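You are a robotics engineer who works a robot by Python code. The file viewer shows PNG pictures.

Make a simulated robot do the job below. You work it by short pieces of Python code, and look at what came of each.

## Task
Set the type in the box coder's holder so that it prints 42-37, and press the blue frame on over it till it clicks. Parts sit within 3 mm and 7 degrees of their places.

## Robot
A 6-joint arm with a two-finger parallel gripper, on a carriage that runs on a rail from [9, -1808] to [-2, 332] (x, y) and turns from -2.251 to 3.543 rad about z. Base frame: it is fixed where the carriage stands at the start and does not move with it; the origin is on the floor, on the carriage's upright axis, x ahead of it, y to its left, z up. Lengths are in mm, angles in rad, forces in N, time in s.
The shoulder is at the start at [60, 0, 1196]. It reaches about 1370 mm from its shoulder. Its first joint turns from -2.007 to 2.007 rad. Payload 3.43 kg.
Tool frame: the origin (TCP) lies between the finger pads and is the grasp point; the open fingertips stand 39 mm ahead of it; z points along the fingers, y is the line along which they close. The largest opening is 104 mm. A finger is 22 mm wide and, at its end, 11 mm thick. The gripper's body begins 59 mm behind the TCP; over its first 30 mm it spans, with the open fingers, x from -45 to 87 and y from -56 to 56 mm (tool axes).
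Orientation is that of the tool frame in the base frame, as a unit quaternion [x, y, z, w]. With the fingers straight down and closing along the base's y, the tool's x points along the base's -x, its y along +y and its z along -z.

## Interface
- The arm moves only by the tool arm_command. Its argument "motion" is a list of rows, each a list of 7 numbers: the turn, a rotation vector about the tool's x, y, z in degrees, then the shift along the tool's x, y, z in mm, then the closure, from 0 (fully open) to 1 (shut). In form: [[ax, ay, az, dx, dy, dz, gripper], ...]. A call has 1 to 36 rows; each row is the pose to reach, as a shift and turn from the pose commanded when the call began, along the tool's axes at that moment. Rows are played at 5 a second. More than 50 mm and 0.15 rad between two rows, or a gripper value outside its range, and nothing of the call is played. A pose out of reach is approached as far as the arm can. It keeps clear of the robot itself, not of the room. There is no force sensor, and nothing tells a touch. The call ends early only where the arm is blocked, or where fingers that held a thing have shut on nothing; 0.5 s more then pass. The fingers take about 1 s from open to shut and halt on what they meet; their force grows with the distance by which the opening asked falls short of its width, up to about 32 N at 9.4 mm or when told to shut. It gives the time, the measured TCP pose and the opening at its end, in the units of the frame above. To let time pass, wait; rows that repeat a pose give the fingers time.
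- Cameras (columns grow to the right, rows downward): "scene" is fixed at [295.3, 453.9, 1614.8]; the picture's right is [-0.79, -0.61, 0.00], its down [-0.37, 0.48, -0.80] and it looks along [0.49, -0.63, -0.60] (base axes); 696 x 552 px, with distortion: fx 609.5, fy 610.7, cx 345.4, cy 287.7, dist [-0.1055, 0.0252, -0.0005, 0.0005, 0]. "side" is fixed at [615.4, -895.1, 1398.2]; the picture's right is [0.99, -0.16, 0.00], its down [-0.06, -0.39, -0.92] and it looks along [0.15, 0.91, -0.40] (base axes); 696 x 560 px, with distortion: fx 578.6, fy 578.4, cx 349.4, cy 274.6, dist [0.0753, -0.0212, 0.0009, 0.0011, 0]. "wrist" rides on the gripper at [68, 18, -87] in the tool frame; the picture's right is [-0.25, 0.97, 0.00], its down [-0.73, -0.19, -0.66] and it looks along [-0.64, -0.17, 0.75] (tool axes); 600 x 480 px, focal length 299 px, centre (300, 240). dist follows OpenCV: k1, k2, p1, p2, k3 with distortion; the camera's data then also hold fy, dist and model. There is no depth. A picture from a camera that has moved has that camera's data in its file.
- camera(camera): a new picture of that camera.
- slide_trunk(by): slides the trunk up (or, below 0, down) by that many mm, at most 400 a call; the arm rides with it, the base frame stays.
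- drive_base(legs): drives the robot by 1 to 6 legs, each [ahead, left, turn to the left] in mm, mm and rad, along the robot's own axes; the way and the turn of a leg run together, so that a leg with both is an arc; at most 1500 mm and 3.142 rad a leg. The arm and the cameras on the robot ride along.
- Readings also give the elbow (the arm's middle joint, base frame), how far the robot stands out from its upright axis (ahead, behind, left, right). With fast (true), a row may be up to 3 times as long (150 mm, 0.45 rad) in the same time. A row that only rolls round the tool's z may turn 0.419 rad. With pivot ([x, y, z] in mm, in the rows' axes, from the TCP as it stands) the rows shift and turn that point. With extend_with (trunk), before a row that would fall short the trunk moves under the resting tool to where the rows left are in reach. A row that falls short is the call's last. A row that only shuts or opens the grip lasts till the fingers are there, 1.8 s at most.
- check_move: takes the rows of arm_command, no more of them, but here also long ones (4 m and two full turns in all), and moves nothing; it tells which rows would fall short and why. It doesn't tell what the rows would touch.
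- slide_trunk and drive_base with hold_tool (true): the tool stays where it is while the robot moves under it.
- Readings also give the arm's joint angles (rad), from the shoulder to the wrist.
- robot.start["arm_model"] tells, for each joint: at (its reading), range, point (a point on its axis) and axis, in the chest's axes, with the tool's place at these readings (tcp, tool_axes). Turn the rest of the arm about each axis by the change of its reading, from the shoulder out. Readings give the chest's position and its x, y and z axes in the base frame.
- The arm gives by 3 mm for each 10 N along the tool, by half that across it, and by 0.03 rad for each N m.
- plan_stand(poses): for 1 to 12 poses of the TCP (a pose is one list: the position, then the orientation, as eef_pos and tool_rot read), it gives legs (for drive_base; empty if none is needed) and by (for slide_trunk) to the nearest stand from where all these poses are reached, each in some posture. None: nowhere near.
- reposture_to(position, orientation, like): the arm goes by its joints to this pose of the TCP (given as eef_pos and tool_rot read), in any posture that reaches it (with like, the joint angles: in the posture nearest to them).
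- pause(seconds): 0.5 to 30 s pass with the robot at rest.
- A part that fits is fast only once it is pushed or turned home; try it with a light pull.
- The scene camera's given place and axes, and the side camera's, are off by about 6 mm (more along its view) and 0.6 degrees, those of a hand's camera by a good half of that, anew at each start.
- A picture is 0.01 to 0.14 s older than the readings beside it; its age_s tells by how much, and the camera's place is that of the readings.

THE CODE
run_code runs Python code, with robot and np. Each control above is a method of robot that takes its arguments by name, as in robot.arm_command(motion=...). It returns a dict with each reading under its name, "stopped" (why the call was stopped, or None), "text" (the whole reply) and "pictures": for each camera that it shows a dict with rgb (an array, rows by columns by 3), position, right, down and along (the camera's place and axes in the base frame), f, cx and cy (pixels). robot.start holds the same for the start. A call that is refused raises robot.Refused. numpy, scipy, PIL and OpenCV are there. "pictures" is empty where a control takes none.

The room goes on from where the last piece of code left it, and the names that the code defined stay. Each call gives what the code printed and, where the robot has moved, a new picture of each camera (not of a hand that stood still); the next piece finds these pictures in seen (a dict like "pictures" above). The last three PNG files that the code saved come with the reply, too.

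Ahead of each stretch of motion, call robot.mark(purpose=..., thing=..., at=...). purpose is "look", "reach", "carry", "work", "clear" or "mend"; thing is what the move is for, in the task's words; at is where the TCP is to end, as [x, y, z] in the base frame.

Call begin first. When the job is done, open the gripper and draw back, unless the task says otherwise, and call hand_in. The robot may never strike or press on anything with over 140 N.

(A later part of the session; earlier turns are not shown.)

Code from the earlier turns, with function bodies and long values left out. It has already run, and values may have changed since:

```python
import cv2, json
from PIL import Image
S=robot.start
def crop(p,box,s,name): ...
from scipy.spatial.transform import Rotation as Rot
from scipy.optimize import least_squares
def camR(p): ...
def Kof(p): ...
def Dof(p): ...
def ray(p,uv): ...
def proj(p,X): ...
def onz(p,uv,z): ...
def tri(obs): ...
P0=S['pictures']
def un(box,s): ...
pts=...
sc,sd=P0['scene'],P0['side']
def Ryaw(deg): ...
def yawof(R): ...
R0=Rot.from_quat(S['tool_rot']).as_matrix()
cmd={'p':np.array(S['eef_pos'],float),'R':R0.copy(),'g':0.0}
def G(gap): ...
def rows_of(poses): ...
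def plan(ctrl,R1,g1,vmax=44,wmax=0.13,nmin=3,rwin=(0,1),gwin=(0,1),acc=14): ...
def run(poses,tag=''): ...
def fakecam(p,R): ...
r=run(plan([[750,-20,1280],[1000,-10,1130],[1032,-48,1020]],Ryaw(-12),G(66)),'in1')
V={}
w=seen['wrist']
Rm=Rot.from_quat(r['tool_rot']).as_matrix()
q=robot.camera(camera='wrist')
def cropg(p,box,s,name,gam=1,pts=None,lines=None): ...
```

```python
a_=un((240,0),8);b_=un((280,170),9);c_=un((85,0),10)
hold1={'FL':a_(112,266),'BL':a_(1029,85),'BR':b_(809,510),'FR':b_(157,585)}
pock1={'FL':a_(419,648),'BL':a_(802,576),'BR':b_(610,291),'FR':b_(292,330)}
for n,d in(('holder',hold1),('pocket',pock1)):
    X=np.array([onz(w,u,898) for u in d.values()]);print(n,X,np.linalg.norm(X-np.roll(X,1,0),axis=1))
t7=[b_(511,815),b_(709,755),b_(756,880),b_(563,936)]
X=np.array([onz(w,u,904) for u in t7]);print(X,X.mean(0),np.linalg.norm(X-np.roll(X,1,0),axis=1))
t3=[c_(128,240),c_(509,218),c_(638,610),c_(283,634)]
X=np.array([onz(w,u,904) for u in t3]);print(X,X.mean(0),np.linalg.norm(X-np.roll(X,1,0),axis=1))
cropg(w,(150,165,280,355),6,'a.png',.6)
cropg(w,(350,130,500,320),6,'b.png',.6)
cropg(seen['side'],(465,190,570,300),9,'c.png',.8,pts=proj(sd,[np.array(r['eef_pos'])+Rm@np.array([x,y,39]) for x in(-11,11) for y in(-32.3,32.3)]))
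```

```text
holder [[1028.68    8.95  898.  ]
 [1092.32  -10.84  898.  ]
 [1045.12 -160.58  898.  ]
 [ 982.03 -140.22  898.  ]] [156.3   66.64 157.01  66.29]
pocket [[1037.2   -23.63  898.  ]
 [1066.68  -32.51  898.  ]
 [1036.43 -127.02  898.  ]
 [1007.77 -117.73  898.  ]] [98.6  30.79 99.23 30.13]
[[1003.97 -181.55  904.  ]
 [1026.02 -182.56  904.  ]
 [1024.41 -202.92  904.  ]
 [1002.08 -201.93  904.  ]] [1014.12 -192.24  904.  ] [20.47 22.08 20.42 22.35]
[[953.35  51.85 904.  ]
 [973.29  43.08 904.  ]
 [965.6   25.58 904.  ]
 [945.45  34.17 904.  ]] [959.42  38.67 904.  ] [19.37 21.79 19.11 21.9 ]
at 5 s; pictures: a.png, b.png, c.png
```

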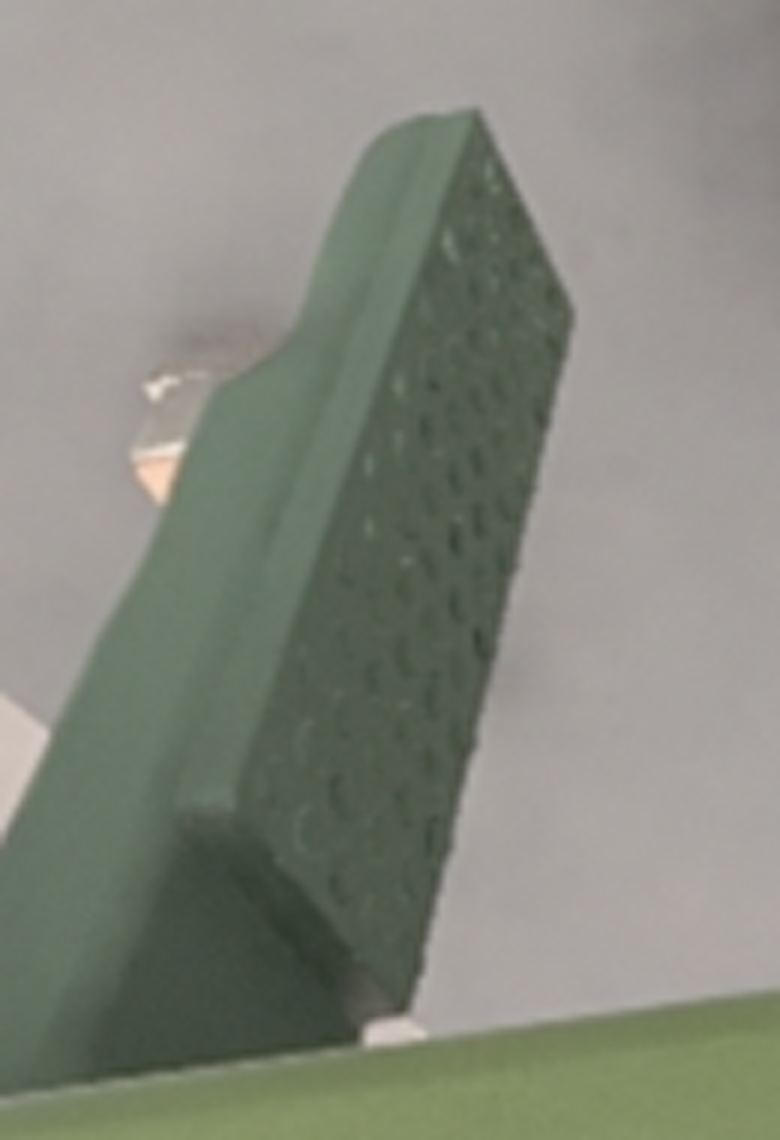

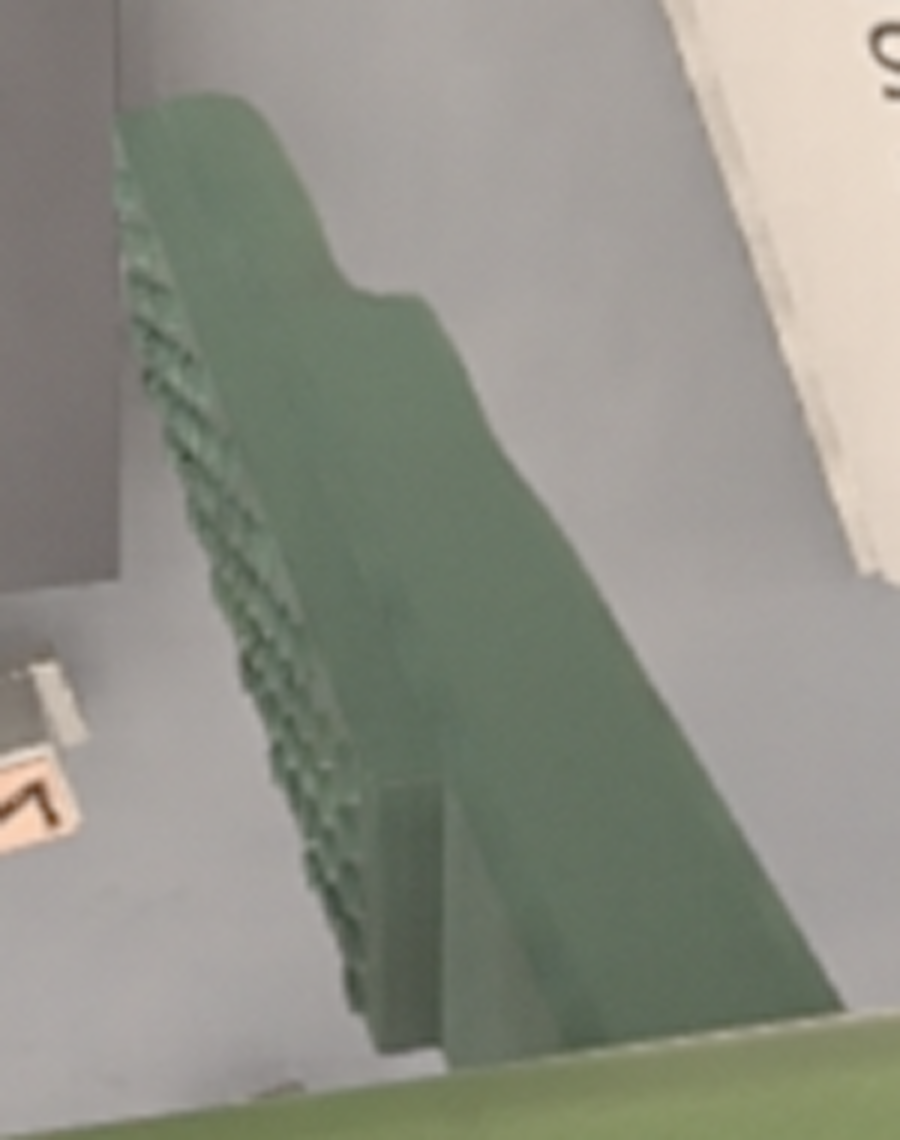

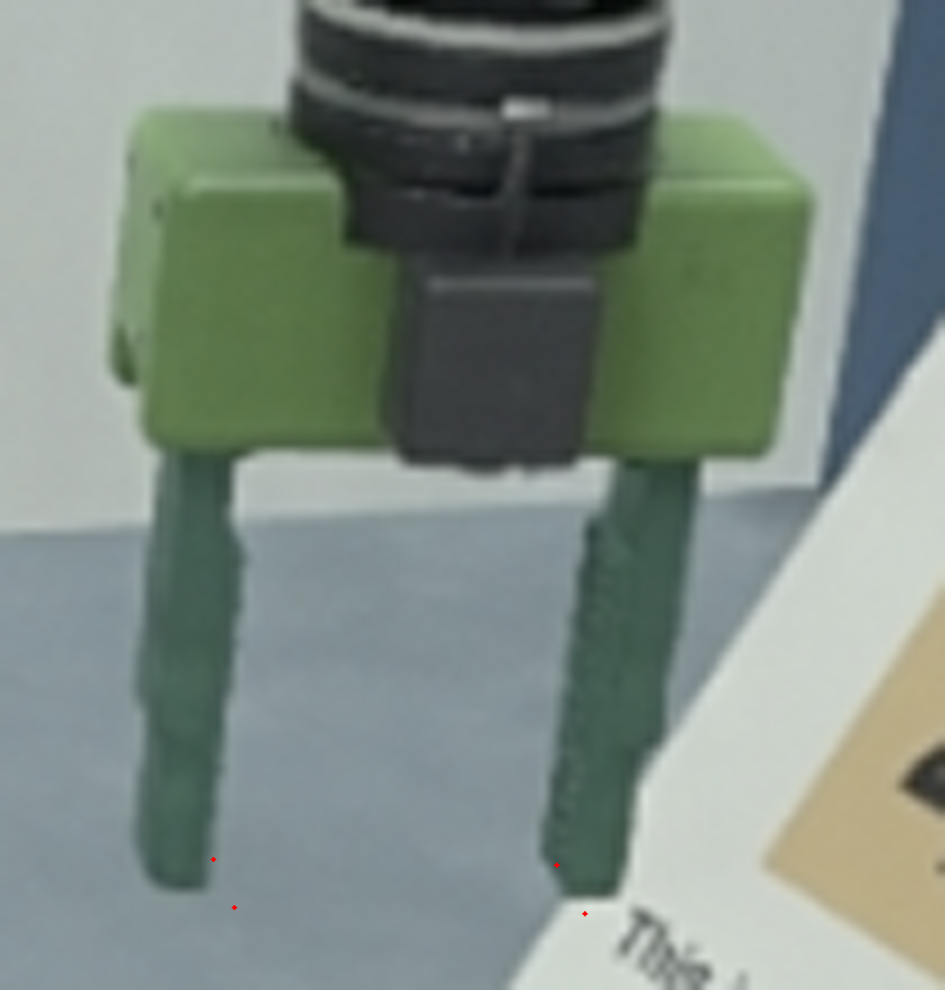

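```python
# keep my record of the commanded pose in line with the readings (rigid fit over all free-air readings)
SYNC=[[np.array(S['eef_pos'],float),R0.copy(),np.array(S['eef_pos'],float),R0.copy()],[cmd['p'].copy(),cmd['R'].copy(),np.array(r['eef_pos'],float),Rm.copy()]]
def resync():
    c0=cmd['p'].copy()
    def f(x):
        D=Rot.from_rotvec(x[:3]).as_matrix();o=[]
        for pc,Rc,pm,Rmm in SYNC:
            o+=list((D@(pc-c0)+c0+x[3:]-pm)/.5)+list(Rot.from_matrix(D@Rc@Rmm.T).as_rotvec()/.004)
        return o
    x=least_squares(f,np.zeros(6),x_scale=[.001]*3+[1]*3).x;D=Rot.from_rotvec(x[:3]).as_matrix()
    for s in SYNC: s[0]=D@(s[0]-c0)+c0+x[3:];s[1]=D@s[1]
    cmd['p']=c0+x[3:];cmd['R']=D@cmd['R']
    print('resync',np.degrees(x[:3]),x[3:],'res',np.array([s[2]-s[0] for s in SYNC]).round(1).tolist())
def addsync(r): SYNC.append([cmd['p'].copy(),cmd['R'].copy(),np.array(r['eef_pos'],float),Rot.from_quat(r['tool_rot']).as_matrix()])
resync()
V['in1']=(V['in1'][0],r,1);V['start']=(P0,S,0)
def snap(tag,r,free=True):
    pics={c:robot.camera(camera=c)['pictures'][c] for c in('wrist','scene','side')}
    if free: addsync(r)
    V[tag]=(pics,r,len(SYNC)-1 if free else None);return pics
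robot.mark(purpose='reach',thing='type 7',at=[1012,-195,931])
r=run(plan([[1015,-170,1010],[1012,-195,965]],Ryaw(-2.6),G(48),vmax=36),'pre7')
pp=snap('pre7',r)
cropg(pp['wrist'],(230,90,380,220),8,'a.png',.7)
cropg(P0['wrist'],(120,170,230,330),7,'b.png',.6)
cropg(P0['wrist'],(395,115,505,290),7,'c.png',.6)
```

```text
resync [ 0.08 -0.11  0.2 ] [0.33 2.73 1.34] res [[0.2, -0.1, -0.2], [-0.2, 0.1, 0.2]]
pre7 t 7.0 stopped None pos [1011.4, -196.0, 966.1] err [-0.6 -1.   1.1] rot err deg [-0.08  0.24 -0.15] gap 47.8
at 7 s; pictures: scene, wrist, side, a.png, b.png, c.png
```

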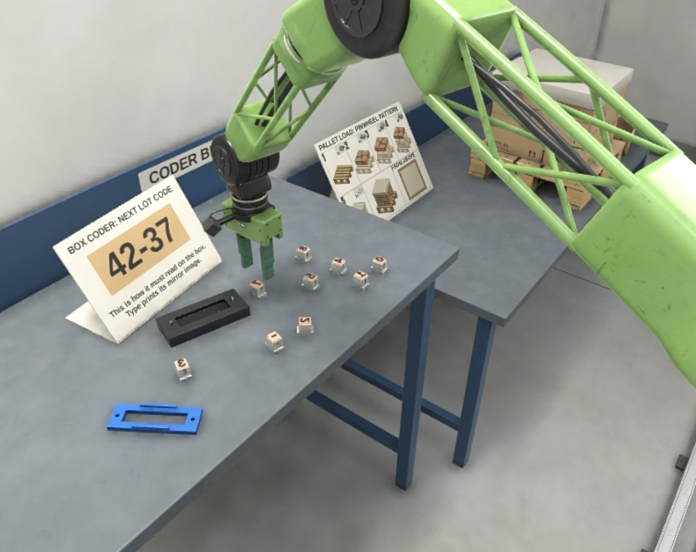

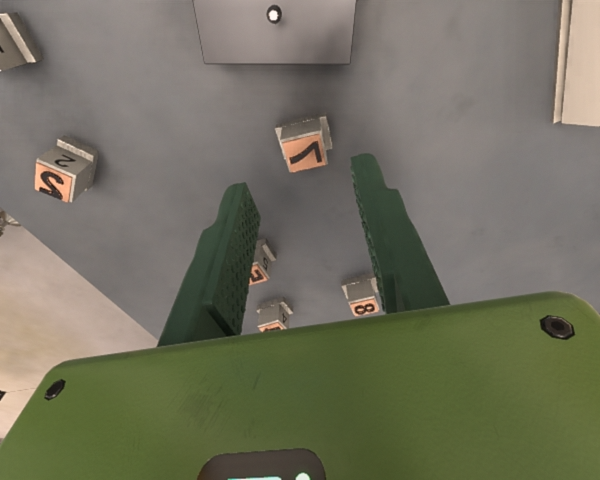

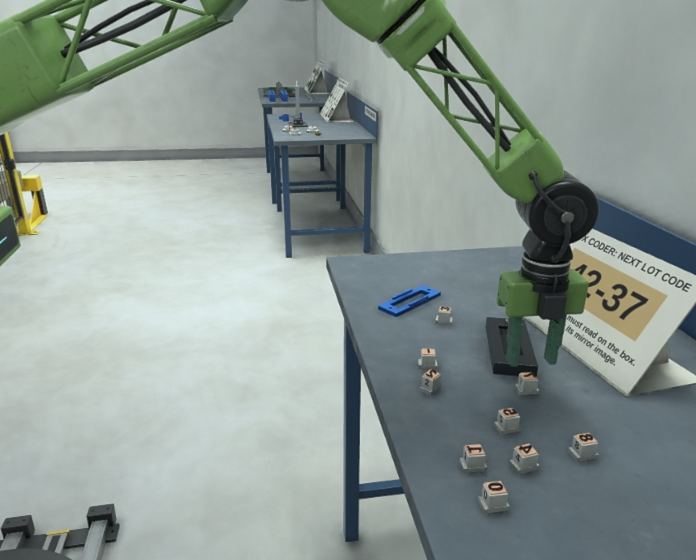

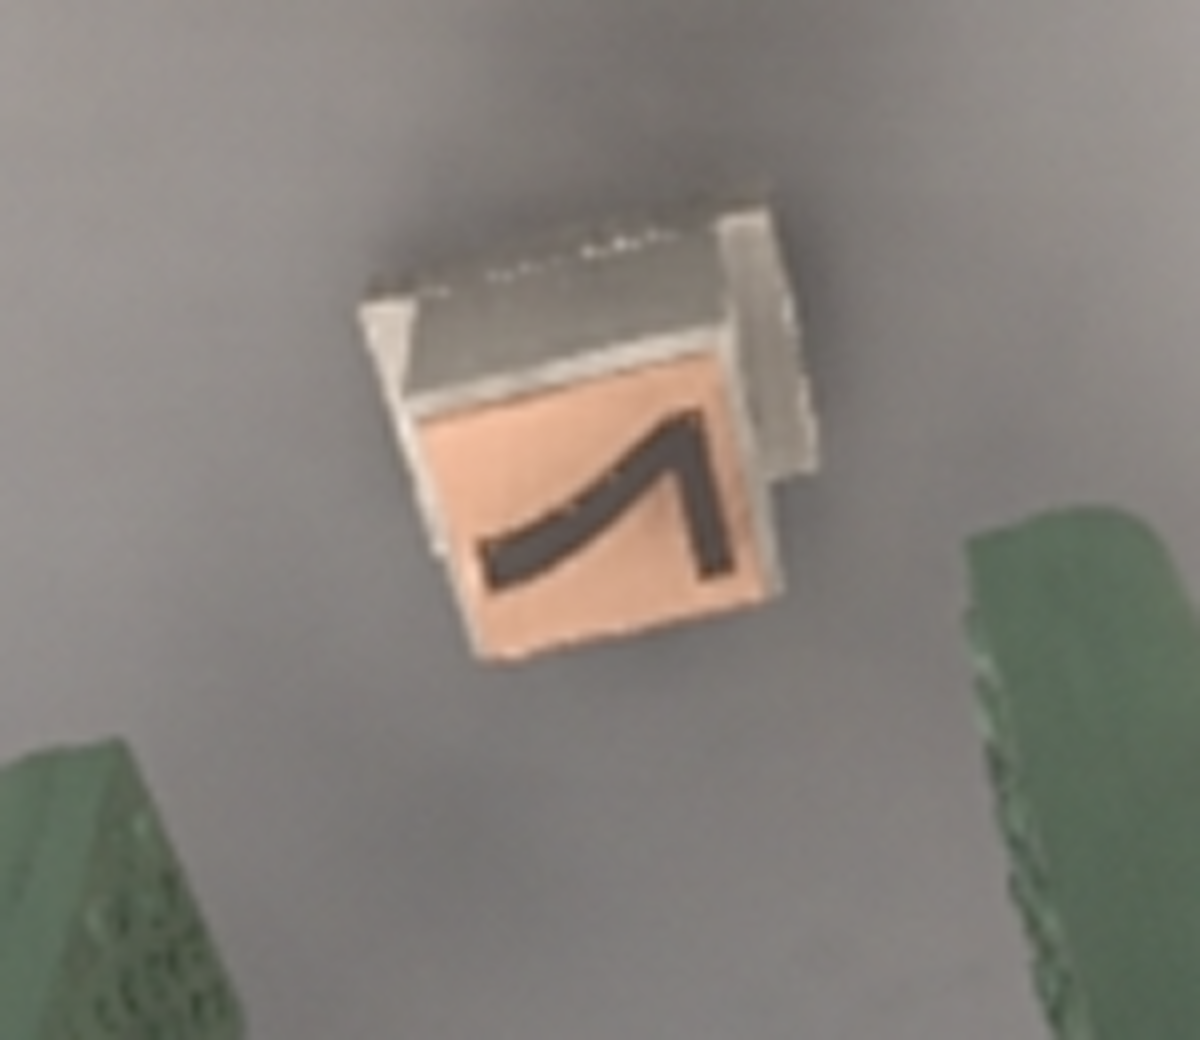

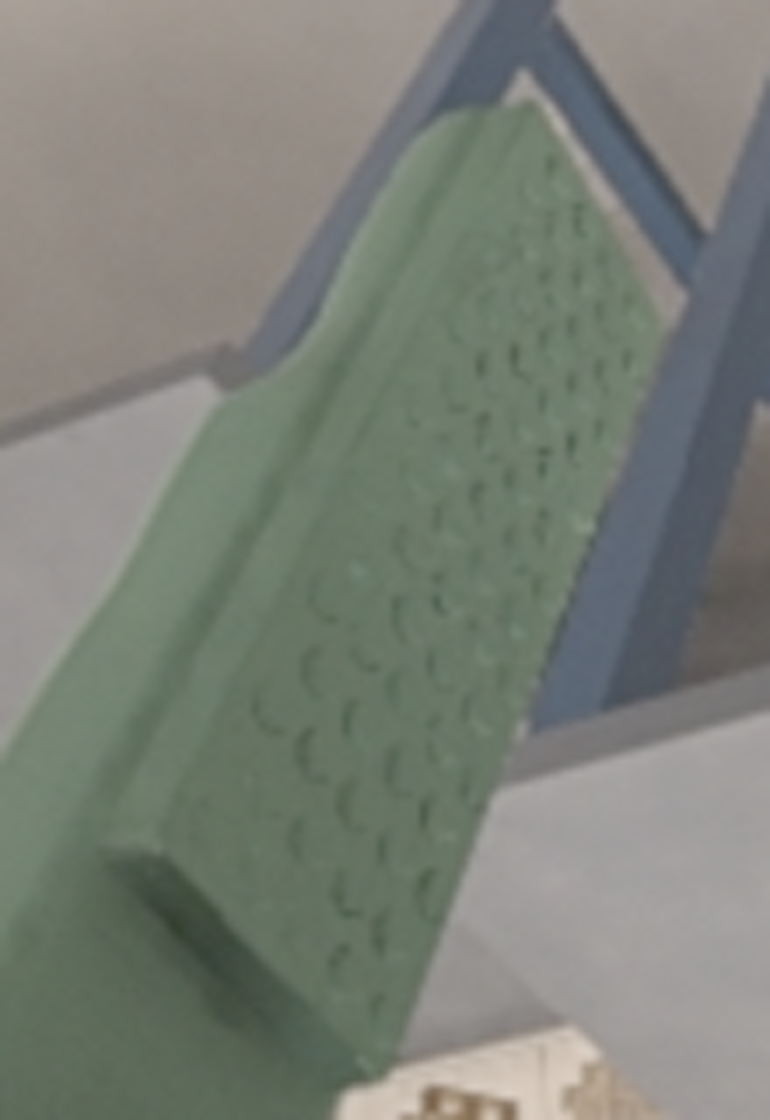

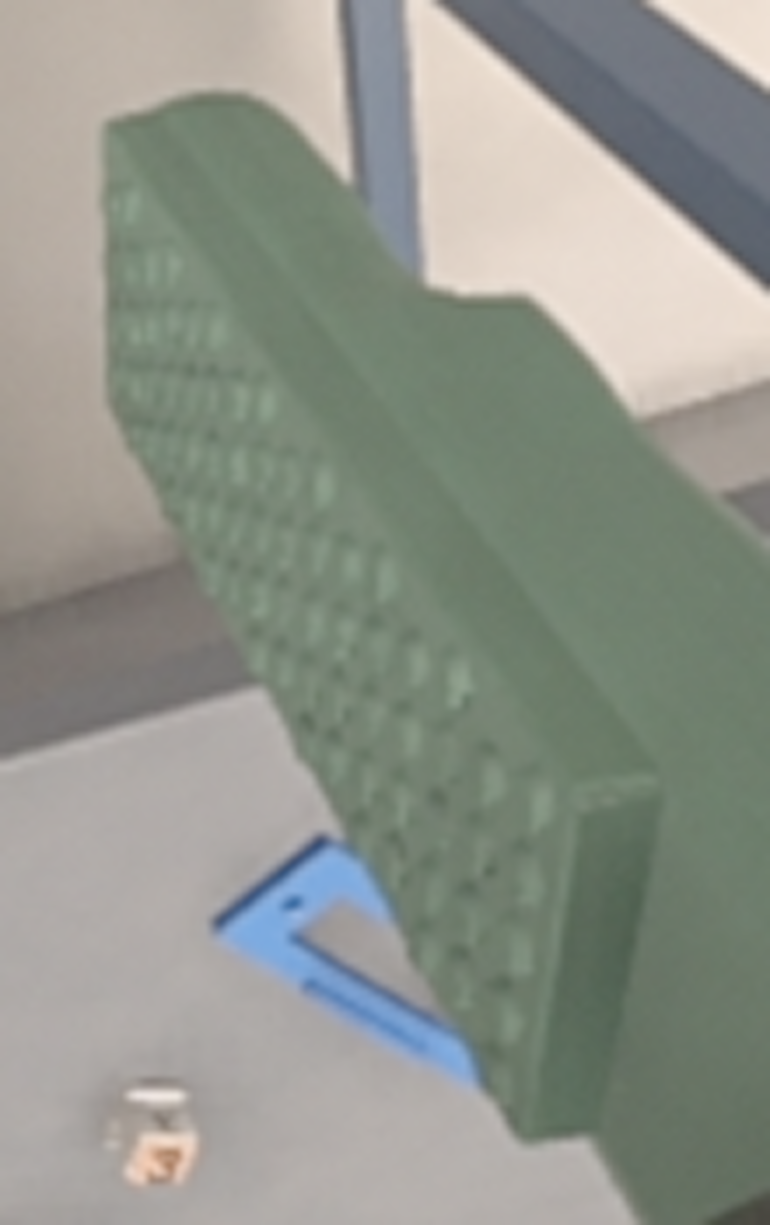

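```python
cropg(pp['wrist'],(185,0,370,75),7,'a.png',.7)
cropg(pp['wrist'],(190,170,410,345),6,'b.png',.6)
cropg(pp['wrist'],(20,125,110,215),11,'c.png',.7)
```

```text
at 7 s; pictures: a.png, b.png, c.png
```

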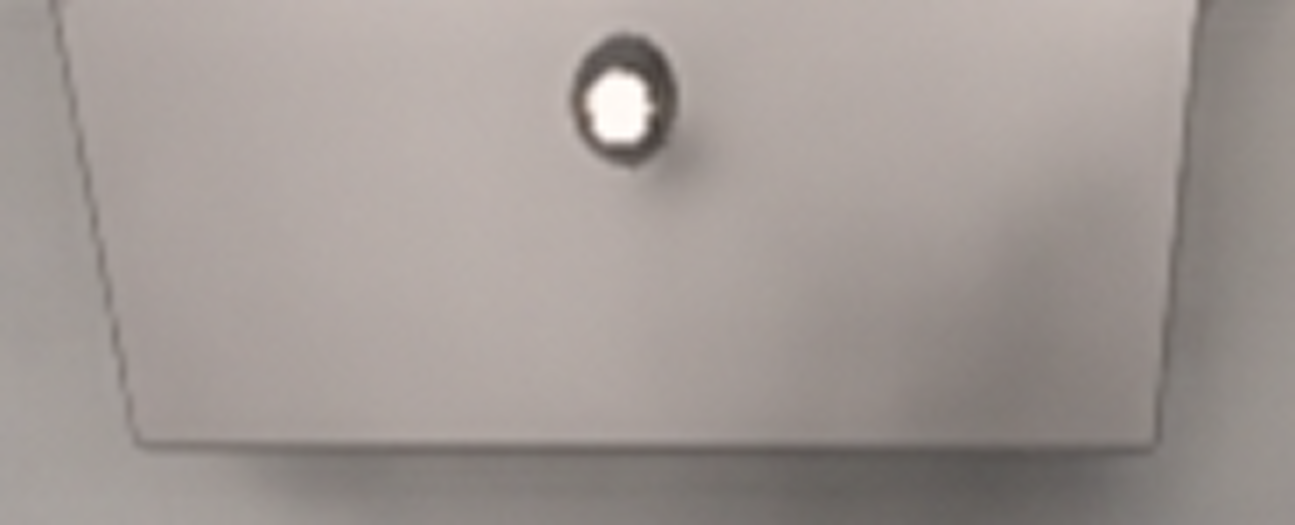

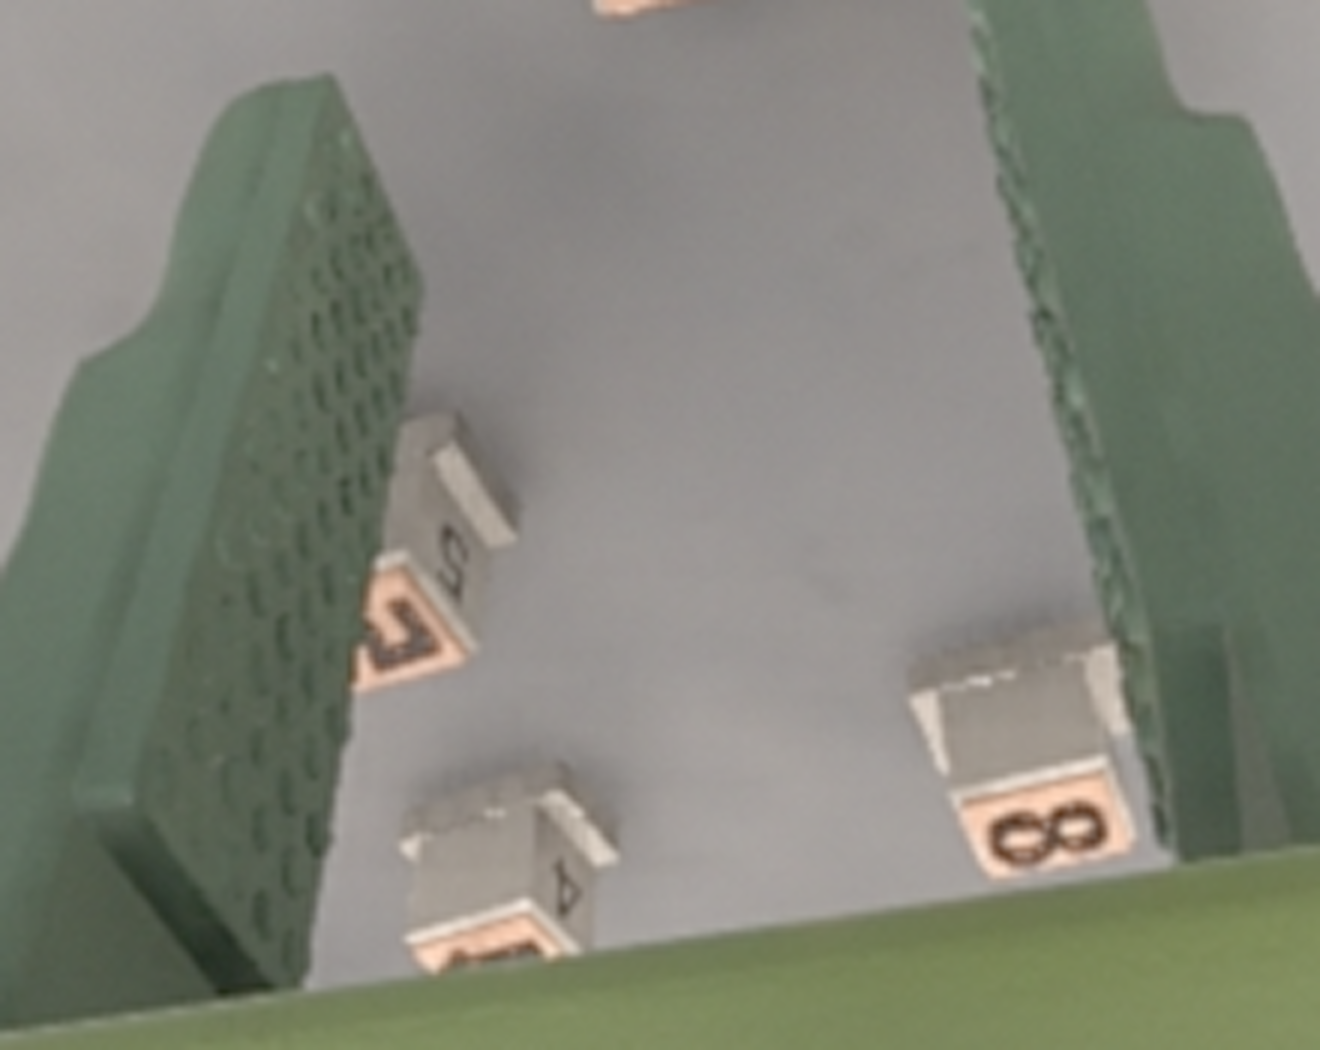

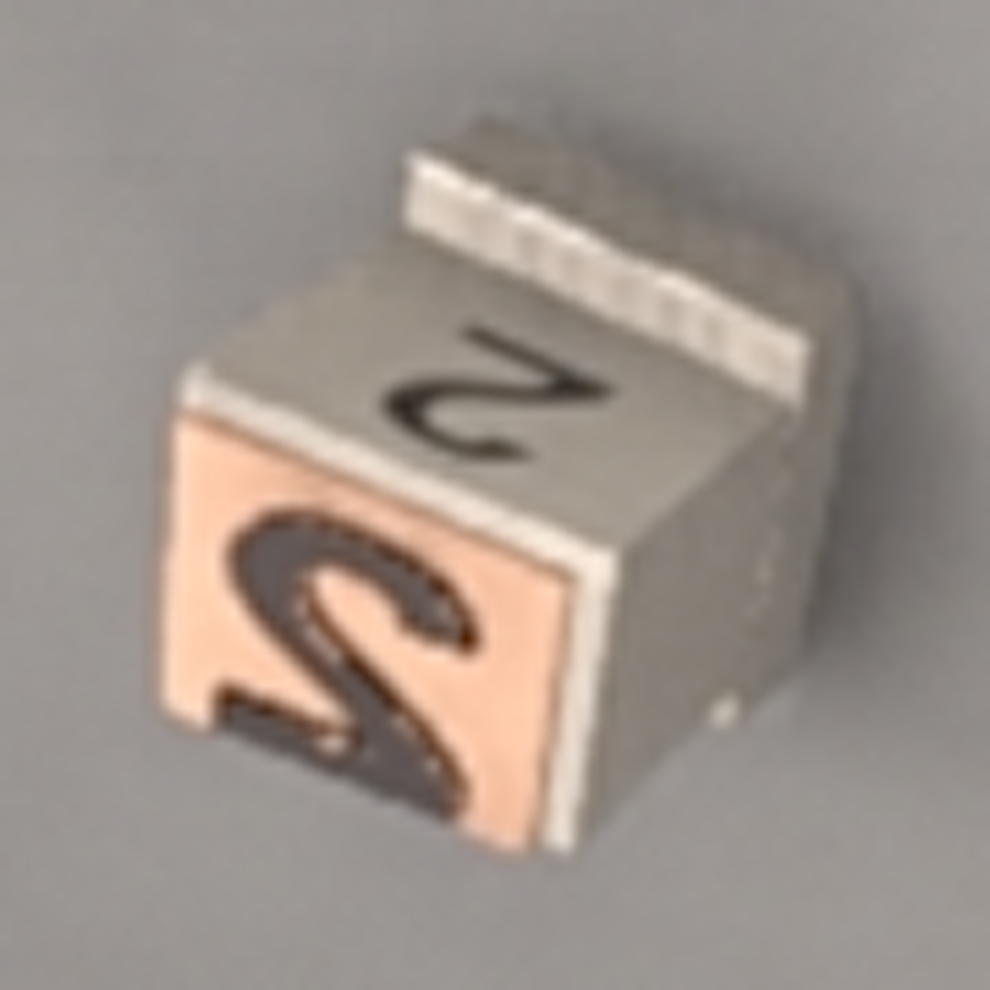

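```python
PAR={}  # name:[value,prior mean,prior sigma]
def par(n,v,s): PAR[n]=[float(v),float(v),float(s)]
for n,v,s in [('zt',878,10),('hx',1037,20),('hy',-75,20),('hyaw',-17.5,10),('HL',157,20),('HW',66,10),('Hh',20,5),('PL',99,10),('PW',30.5,5),('Pd',7,4),('pinS',61,5),('pinH',8,4),
 ('bw',19.5,3),('bd',22,3),('bh',25,4),('fd',29,4),('fh',6,3),('gh',1.5,.7),('fw',10.7,.5),('fz',39,.4),('fz0',-31,10),('foff',.3,.6)]: par(n,v,s)
for c,sp,sr in(('wrist',3,.4),('scene',6,.6),('side',6,.6)):
    for i in range(3): par(f'{c}_t{i}',0,sp);par(f'{c}_r{i}',0,sr)
def addblock(k,x,y,yaw): par(f'b{k}x',x,30);par(f'b{k}y',y,30);par(f'b{k}a',yaw,30)
for k,(x,y,a) in {'3':(958,40,-23),'-':(882,-102,-15),'2':(867,-166,40),'7':(1013,-192,-3),'5':(945,-273,0),'1':(870,-339,0),'4':(934,-348,10),'8':(1020,-338,0),'0':(870,-404,0)}.items(): addblock(k,x,y,a)
tc0=np.array([68,18,-88.5]);Rc0=camR(dict(right=[-0.2515,0.968,0],down=[-0.7297,-0.1898,-0.657],along=[-0.636,-0.165,0.754]))
VP={}
def addview(tag):
    pics,r,i=V[tag];w=pics['wrist']
    R1=Rot.from_quat(r['tool_rot']);R2=Rot.from_matrix(camR(w).T@Rc0)
    VP[tag]=(np.array(r['eef_pos'],float),Rot.concatenate([R1,R2]).mean().as_matrix(),r['finger_gap'])
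    for j in range(3): par(f'{tag}_t{j}',0,.4);par(f'{tag}_r{j}',0,.13)
    par(f'{tag}_g',0,.3)
for t in('start','in1','pre7'): addview(t)
def g3(p,n): return np.array([p[n+'0'],p[n+'1'],p[n+'2']])
def rv(d): return cv2.Rodrigues(np.radians(d))[0]
def toolpose(p,tag):
    a,R,g=VP[tag]; return a+g3(p,tag+'_t'),rv(g3(p,tag+'_r'))@R
def campose(p,tag,c):
    if c=='wrist':
        a,R=toolpose(p,tag); return a+R@(tc0+g3(p,'wrist_t')),rv(g3(p,'wrist_r'))@Rc0@R.T
    return P0[c]['position']+g3(p,c+'_t'),rv(g3(p,c+'_r'))@CR[c]
CR={c:camR(P0[c]) for c in('scene','side')}
def prj(c,o,M,X):
    q=(np.atleast_2d(X)-o)@M.T;x=q[:,0]/q[:,2];y=q[:,1]/q[:,2];P=P0[c]
    if c!='wrist':
        k1,k2,p1,p2,_=P['dist'];r2=x*x+y*y;f=1+k1*r2+k2*r2*r2
        x,y=x*f+2*p1*x*y+p2*(r2+2*x*x),y*f+p1*(r2+2*y*y)+2*p2*x*y
    return np.c_[P['f']*x+P['cx'],P.get('fy',P['f'])*y+P['cy']]-(.5 if c=='wrist' else 0)
def loc(x,y,a,u,v,z):
    a=np.radians(a);c,s=np.cos(a),np.sin(a);return np.array([x+c*u-s*v,y+s*u+c*v,z])
def blk_local(p,kind,su,sv):
    d,z={'top':(p['bd'],p['bh']),'neck':(p['bd'],p['fh']),'fl':(p['fd'],p['fh']),'bot':(p['fd'],0),'glyph':(0,p['bh']+p['gh'])}[kind]
    return su*d/2,sv*p['bw']/2,z
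def point(p,tag,s):
    t=s[0]
    if t=='H':
        _,kind,su,sv=s;zt=p['zt'];zh=zt+p['Hh']
        u,v,z={'top':(p['HW'],p['HL'],zh),'bot':(p['HW'],p['HL'],zt),'pk':(p['PW'],p['PL'],zh),'pf':(p['PW'],p['PL'],zh-p['Pd']),'pin':(0,2*p['pinS'],zh+p['pinH'])}[kind]
        return loc(p['hx'],p['hy'],p['hyaw'],su*u/2,sv*v/2,z)
    if t in'BS':
        _,k,kind,su,sv=s;u,v,z=blk_local(p,kind,su,sv)
        return loc(p[f'b{k}x'],p[f'b{k}y'],p[f'b{k}a'],u,v,z+p['zt']+(p['Hh']-p['Pd'] if t=='S' else 0))
    if t=='F':
        _,kind,sx,sy=s;a,R=toolpose(p,tag)
        return a+R@np.array([sx*p['fw'],sy*((VP[tag][2]+p[tag+'_g'])/2+p['foff']),p['fz'] if kind=='tip' else p['fz0']])
    return EXTRA[t](p,tag,s)
EXTRA={}
OBS=[]
def ob(tag,c,s,uv,sig=.5): OBS.append((tag,c,s,np.array(uv,float),sig))
SG={'FL':(-1,1),'BL':(1,1),'BR':(1,-1),'FR':(-1,-1)}
for k,v in pts.items():
    for c,u in zip(('scene','side','wrist'),v):
        if u is None: continue
        if len(k)==1: ob('start',c,('B',k,'glyph',0,0),u,.7)
        elif k[0]=='h': ob('start',c,('H','top',*SG[k[1:]]),u,.7)
        elif k[0]=='p': ob('start',c,('H','pin',0,1 if k[-1]=='L' else -1),u,.8)
for k,u in hold1.items(): ob('in1','wrist',('H','top',*SG[k]),u,.4)
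for k,u in pock1.items(): ob('in1','wrist',('H','pk',*SG[k]),u,.4)
ob('in1','wrist',('H','bot',-1,1),a_(147,226));ob('in1','wrist',('H','bot',1,1),a_(980,60))
ob('in1','wrist',('H','pf',-1,-1),b_(297,291));ob('in1','wrist',('H','pf',1,-1),b_(603,254))
ob('in1','wrist',('H','pin',0,1),a_(595,493),.8);ob('in1','wrist',('H','pin',0,-1),b_(469,452),.8)
for k,u in zip(('FL','BL'),t7): ob('in1','wrist',('B','7','top',*SG[k]),u)
for k,u in zip(('FL','BL','BR','FR'),t3): ob('in1','wrist',('B','3','top',*SG[k]),u)
ob('in1','wrist',('B','3','fl',1,1),c_(697,180));ob('in1','wrist',('B','3','fl',1,-1),c_(806,553));ob('in1','wrist',('B','3','neck',1,-1),c_(737,558));ob('in1','wrist',('B','3','neck',1,1),c_(629,187))
ob('in1','wrist',('B','7','fl',-1,1),b_(460,709));ob('in1','wrist',('B','7','fl',1,1),b_(712,630));ob('in1','wrist',('B','7','fl',1,-1),b_(765,749))
d_=un((230,90),8)
for s,u in [(('top',-1,1),(402,400)),(('top',1,1),(732,320)),(('top',1,-1),(785,594)),(('fl',-1,1),(358,304)),(('fl',1,1),(769,208)),(('fl',1,-1),(820,468)),(('fl',-1,-1),(435,556)),(('neck',-1,1),(418,293)),(('neck',1,1),(717,220))]: ob('pre7','wrist',('B','7',*s),d_(*u),.4)
ob('pre7','wrist',('F','tip',1,-1),d_(124,736));ob('pre7','wrist',('F','tip',1,1),d_(964,540))
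e_=un((185,0),7);ob('pre7','wrist',('H','top',-1,-1),e_(135,445),.4);ob('pre7','wrist',('H','top',1,-1),e_(1158,448),.4);ob('pre7','wrist',('H','pin',0,-1),e_(624,115),1)
e_=un((190,170),6)
ob('pre7','wrist',('F','tip',-1,-1),e_(425,286));ob('pre7','wrist',('F','root',1,-1),e_(132,808),.8);ob('pre7','wrist',('F','root',1,1),e_(1160,626),1)
for k,s,u in [('8',('top',-1,1),(949,793)),('8',('top',1,1),(1110,755)),('8',('fl',-1,1),(907,695)),('4',('top',-1,1),(404,939)),('4',('top',1,1),(528,897)),('4',('fl',-1,1),(399,845)),('4',('fl',1,1),(561,788)),('4',('fl',1,-1),(620,859)),('5',('top',1,1),(404,549)),('5',('top',1,-1),(480,651)),('5',('fl',1,1),(454,444)),('5',('fl',1,-1),(518,539))]: ob('pre7','wrist',('B',k,*s),e_(*u))
e_=un((20,125),11)
for s,u in [(('top',1,1),(187,364)),(('top',1,-1),(620,550)),(('top',-1,-1),(572,860)),(('fl',1,1),(410,149)),(('fl',1,-1),(811,338)),(('neck',1,1),(404,224)),(('neck',1,-1),(802,408)),(('bot',1,1),(478,113))]: ob('pre7','wrist',('B','2',*s),e_(*u))
e_=un((150,165),6)
for s,u in [(('tip',1,-1),(478,107)),(('tip',-1,-1),(576,315)),(('root',1,-1),(236,812)),(('root',-1,-1),(408,1018))]: ob('in1','wrist',('F',*s),e_(*u),.6)
e_=un((350,130),6)
for s,u in [(('tip',1,1),(116,118)),(('root',1,1),(375,785)),(('root',-1,1),(375,1054))]: ob('in1','wrist',('F',*s),e_(*u),.8)
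e_=un((120,170),7)
for s,u in [(('tip',1,-1),(533,97)),(('tip',-1,-1),(668,326)),(('root',1,-1),(160,848)),(('root',-1,-1),(384,1080))]: ob('start','wrist',('F',*s),e_(*u),.6)
e_=un((395,115),7)
for s,u in [(('tip',1,1),(103,124)),(('tip',-1,1),(108,402)),(('root',1,1),(573,797)),(('root',-1,1),(524,1145))]: ob('start','wrist',('F',*s),e_(*u),.6)
e_=un((465,190),9);ob('in1','side',('F','tip',-1,-1),e_(209,888),.7);ob('in1','side',('F','tip',-1,1),e_(564,897),.7)
CONS=[]
def cur(): return {n:v[0] for n,v in PAR.items()}
def solve(free=None,verbose=True):
    names=[n for n in PAR if free is None or n in free];base=cur()
    mu=np.array([PAR[n][1] for n in names]);sg=np.array([PAR[n][2] for n in names])
    groups={}
    for o in OBS: groups.setdefault((o[0],o[1]),[]).append(o)
    class T(dict):
        def __getitem__(s,k): used.add(k);return dict.__getitem__(s,k)
    def gres(p,key):
        if key=='cons': return np.array([x for c in CONS for x in np.atleast_1d(c(p))])
        g=groups[key];o,M=campose(p,*key)
        return ((prj(key[1],o,M,np.array([point(p,key[0],q[2]) for q in g]))-np.array([q[3] for q in g]))/np.array([q[4] for q in g])[:,None]).ravel()
    keys=list(groups)+['cons'];dep={};sl={};n0=0
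    for k in keys:
        used=set();m=len(gres(T(base),k));dep[k]=used;sl[k]=slice(n0,n0+m);n0+=m
    def f(x):
        p={**base,**dict(zip(names,x))};return np.concatenate([gres(p,k) for k in keys]+[(x-mu)/sg])
    def J(x):
        p={**base,**dict(zip(names,x))};f0=f(x);Jm=np.zeros((len(f0),len(x)))
        for j,n in enumerate(names):
            p[n]+=1e-4
            for k in keys:
                if n in dep[k]: Jm[sl[k],j]=(gres(p,k)-f0[sl[k]])/1e-4
            p[n]-=1e-4;Jm[n0+j,j]=1/sg[j]
        return Jm
    res=least_squares(f,np.array([base[n] for n in names]),J,loss='soft_l1',f_scale=2,x_scale='jac',max_nfev=25,ftol=1e-6)
    for n,x in zip(names,res.x): PAR[n][0]=x
    global SD;SD=dict(zip(names,np.sqrt(np.diag(np.linalg.inv(res.jac.T@res.jac)))))
    if verbose:
        print('rms',np.sqrt(np.mean(res.fun[:n0]**2)).round(2))
        for k in groups:
            for q,e in zip(groups[k],res.fun[sl[k]].reshape(-1,2)):
                if np.abs(e).max()>2.5: print('  out',q[:3],e*q[4])
def show(*ns): print('  '.join(f'{n}={PAR[n][0]:.2f}±{SD.get(n,0):.2f}' for n in PAR if any(n==m or (m.endswith('*') and n.startswith(m[:-1])) for m in ns)))
solve();show('*')
```

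```text
rms 3.97
  out ('start', 'wrist', ('F', 'tip', 1, -1)) [0.9  7.82]
  out ('start', 'wrist', ('F', 'tip', -1, -1)) [-0.35  6.47]
  out ('start', 'wrist', ('F', 'root', 1, -1)) [-1.04 14.63]
  out ('start', 'wrist', ('F', 'root', -1, -1)) [-0.01 14.01]
  out ('start', 'wrist', ('F', 'tip', 1, 1)) [-0.78  7.77]
  out ('start', 'wrist', ('F', 'tip', -1, 1)) [-0.44  7.89]
  out ('start', 'wrist', ('F', 'root', 1, 1)) [ 2.05 17.81]
  out ('start', 'wrist', ('F', 'root', -1, 1)) [ 0.82 15.14]
  out ('in1', 'wrist', ('F', 'root', 1, -1)) [ 0.85 -3.05]
  out ('in1', 'wrist', ('F', 'root', -1, -1)) [ 0.24 -2.92]
  out ('in1', 'wrist', ('F', 'root', 1, 1)) [-1.03 -2.36]
  out ('in1', 'wrist', ('F', 'root', -1, 1)) [ 0.21 -3.23]
  out ('pre7', 'wrist', ('F', 'tip', 1, -1)) [-0.04 -2.01]
  out ('pre7', 'wrist', ('F', 'tip', 1, 1)) [-0.03 -2.88]
  out ('pre7', 'wrist', ('F', 'tip', -1, -1)) [-0.86 -4.48]
  out ('pre7', 'wrist', ('F', 'root', 1, -1)) [  2.51 -11.65]
  out ('pre7', 'wrist', ('F', 'root', 1, 1)) [ -2.52 -10.48]
zt=875.64±1.19  hx=1038.22±0.44  hy=-72.21±0.60  hyaw=-17.67±0.15  HL=159.48±0.46  HW=67.63±0.32  Hh=19.53±0.68  PL=101.19±0.43  PW=30.90±0.31  Pd=7.09±0.68  pinS=61.15±0.30  pinH=8.68±0.69  bw=19.83±0.12  bd=22.18±0.17  bh=24.50±0.51  fd=30.35±0.23  fh=6.23±0.48  gh=1.82±0.56  fw=10.23±0.17  fz=38.97±0.40  fz0=-29.67±0.71  foff=1.29±0.26  wrist_t0=6.43±0.58  wrist_r0=0.28±0.12  wrist_t1=1.21±0.27  wrist_r1=0.36±0.10  wrist_t2=0.25±0.98  wrist_r2=-0.15±0.11  scene_t0=0.89±4.52  scene_r0=0.13±0.22  scene_t1=-3.27±4.04  scene_r1=0.10±0.23  scene_t2=-3.15±4.68  scene_r2=-0.13±0.20  side_t0=1.39±3.52  side_r0=0.03±0.19  side_t1=0.21±2.90  side_r1=-0.20±0.19  side_t2=-2.74±4.02  side_r2=0.30±0.25  b3x=959.45±0.69  b3y=44.50±0.78  b3a=-24.18±0.42  b-x=883.67±1.07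  b-y=-100.40±1.18  b-a=-15.00±30.00  b2x=868.75±0.77  b2y=-165.23±0.66  b2a=40.16±0.62  b7x=1014.08±0.41  b7y=-191.60±0.58  b7a=-3.91±0.32  b5x=946.34±0.60  b5y=-273.58±0.80  b5a=5.31±1.26  b1x=871.61±1.10  b1y=-339.19±1.25  b1a=-0.00±30.00  b4x=935.86±0.75  b4y=-348.55±0.99  b4a=10.82±1.17  b8x=1021.84±0.70  b8y=-338.58±0.98  b8a=3.49±1.89  b0x=872.23±1.15  b0y=-404.03±1.28  b0a=0.00±30.00  start_t0=-0.06±0.40  start_r0=0.10±0.12  start_t1=0.11±0.40  start_r1=0.03±0.10  start_t2=0.00±0.40  start_r2=0.07±0.11  start_g=-4.17±0.51  in1_t0=0.18±0.36  in1_r0=-0.02±0.11  in1_t1=-0.15±0.37  in1_r1=-0.04±0.12  in1_t2=0.49±0.42  in1_r2=0.01±0.10  in1_g=0.37±0.32  pre7_t0=-0.13±0.35  pre7_r0=0.03±0.11  pre7_t1=0.05±0.36  pre7_r1=-0.05±0.12  pre7_t2=-0.45±0.42  pre7_r2=0.06±0.11  pre7_g=0.48±0.34
at 7 s; pictures: none, as the robot has not moved
```

```python
_addview=addview
def addview(tag):
    _addview(tag);par(tag+'_fz',0,15);par(tag+'_fx',0,3)
for t in('in1','pre7'): par(t+'_fz',0,15);par(t+'_fx',0,3)
par('start_fz',0,.01);par('start_fx',0,3)
_point=point
def point(p,tag,s):
    if s[0]=='F':
        _,kind,sx,sy=s;a,R=toolpose(p,tag)
        return a+R@np.array([sx*p['fw']+p[tag+'_fx'],sy*((VP[tag][2]+p[tag+'_g'])/2+p['foff']),(p['fz'] if kind=='tip' else p['fz0'])+p[tag+'_fz']])
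    return _point(p,tag,s)
solve();show('*')
def pv(tag,c,specs):
    p=cur();o,M=campose(p,tag,c);return prj(c,o,M,np.array([point(p,tag,s) for s in specs]))
FT=[('F',k,a,b) for k in('tip','root') for a in(-1,1) for b in(-1,1)]
cropg(pp['side'],(490,295,580,400),10,'a.png',.7,pts=pv('pre7','side',FT))
cropg(pp['scene'],(220,215,300,305),11,'b.png',.7,pts=pv('pre7','scene',FT))
cropg(P0['scene'],(535,170,675,335),6,'c.png',.7,pts=pv('start','scene',FT))
```

```text
rms 0.63
zt=881.31±1.11  hx=1037.75±0.40  hy=-72.95±1.15  hyaw=-17.56±0.13  HL=158.99±0.46  HW=67.43±0.31  Hh=19.72±0.67  PL=100.85±0.44  PW=30.81±0.30  Pd=7.15±0.68  pinS=60.97±0.30  pinH=8.75±0.69  bw=19.78±0.12  bd=22.12±0.17  bh=24.45±0.50  fd=30.28±0.22  fh=6.20±0.48  gh=1.98±0.57  fw=10.43±0.10  fz=39.07±0.40  fz0=-29.67±0.59  foff=0.64±0.23  wrist_t0=5.28±1.22  wrist_r0=0.18±0.10  wrist_t1=0.62±0.24  wrist_r1=0.25±0.09  wrist_t2=-5.15±0.86  wrist_r2=-0.06±0.07  scene_t0=1.44±4.54  scene_r0=-0.01±0.22  scene_t1=-4.99±4.22  scene_r1=0.14±0.23  scene_t2=-1.95±4.60  scene_r2=-0.13±0.19  side_t0=2.26±3.42  side_r0=-0.02±0.18  side_t1=0.23±2.87  side_r1=-0.16±0.18  side_t2=1.34±3.95  side_r2=0.41±0.24  b3x=958.91±0.61  b3y=43.27±1.27  b3a=-24.06±0.41  b-x=883.65±1.06  b-y=-100.98±1.47  b-a=-15.00±30.00  b2x=868.86±0.75  b2y=-166.04±1.10  b2a=40.31±0.62  b7x=1013.89±0.40  b7y=-192.10±1.09  b7a=-3.81±0.31  b5x=946.51±0.57  b5y=-273.91±1.15  b5a=5.41±1.26  b1x=871.97±1.06  b1y=-339.48±1.44  b1a=-0.00±30.00  b4x=936.25±0.69  b4y=-348.57±1.23  b4a=10.88±1.16  b8x=1021.91±0.66  b8y=-338.57±1.24  b8a=3.57±1.88  b0x=872.67±1.10  b0y=-404.26±1.45  b0a=0.00±30.00  start_t0=-0.04±0.40  start_r0=0.00±0.11  start_t1=0.01±0.40  start_r1=-0.01±0.10  start_t2=0.03±0.40  start_r2=-0.03±0.11  start_g=-0.12±0.28  in1_t0=0.07±0.35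  in1_r0=-0.06±0.11  in1_t1=-0.32±0.39  in1_r1=-0.01±0.12  in1_t2=0.37±0.39  in1_r2=-0.02±0.10  in1_g=0.16±0.26  pre7_t0=-0.04±0.34  pre7_r0=0.02±0.11  pre7_t1=0.33±0.40  pre7_r1=-0.05±0.12  pre7_t2=-0.41±0.41  pre7_r2=0.04±0.11  pre7_g=0.01±0.25  in1_fz=-7.39±0.30  in1_fx=0.08±1.17  pre7_fz=-10.70±0.41  pre7_fx=0.17±1.18  start_fz=0.00±0.01  start_fx=0.04±1.16
at 7 s; pictures: a.png, b.png, c.png
```

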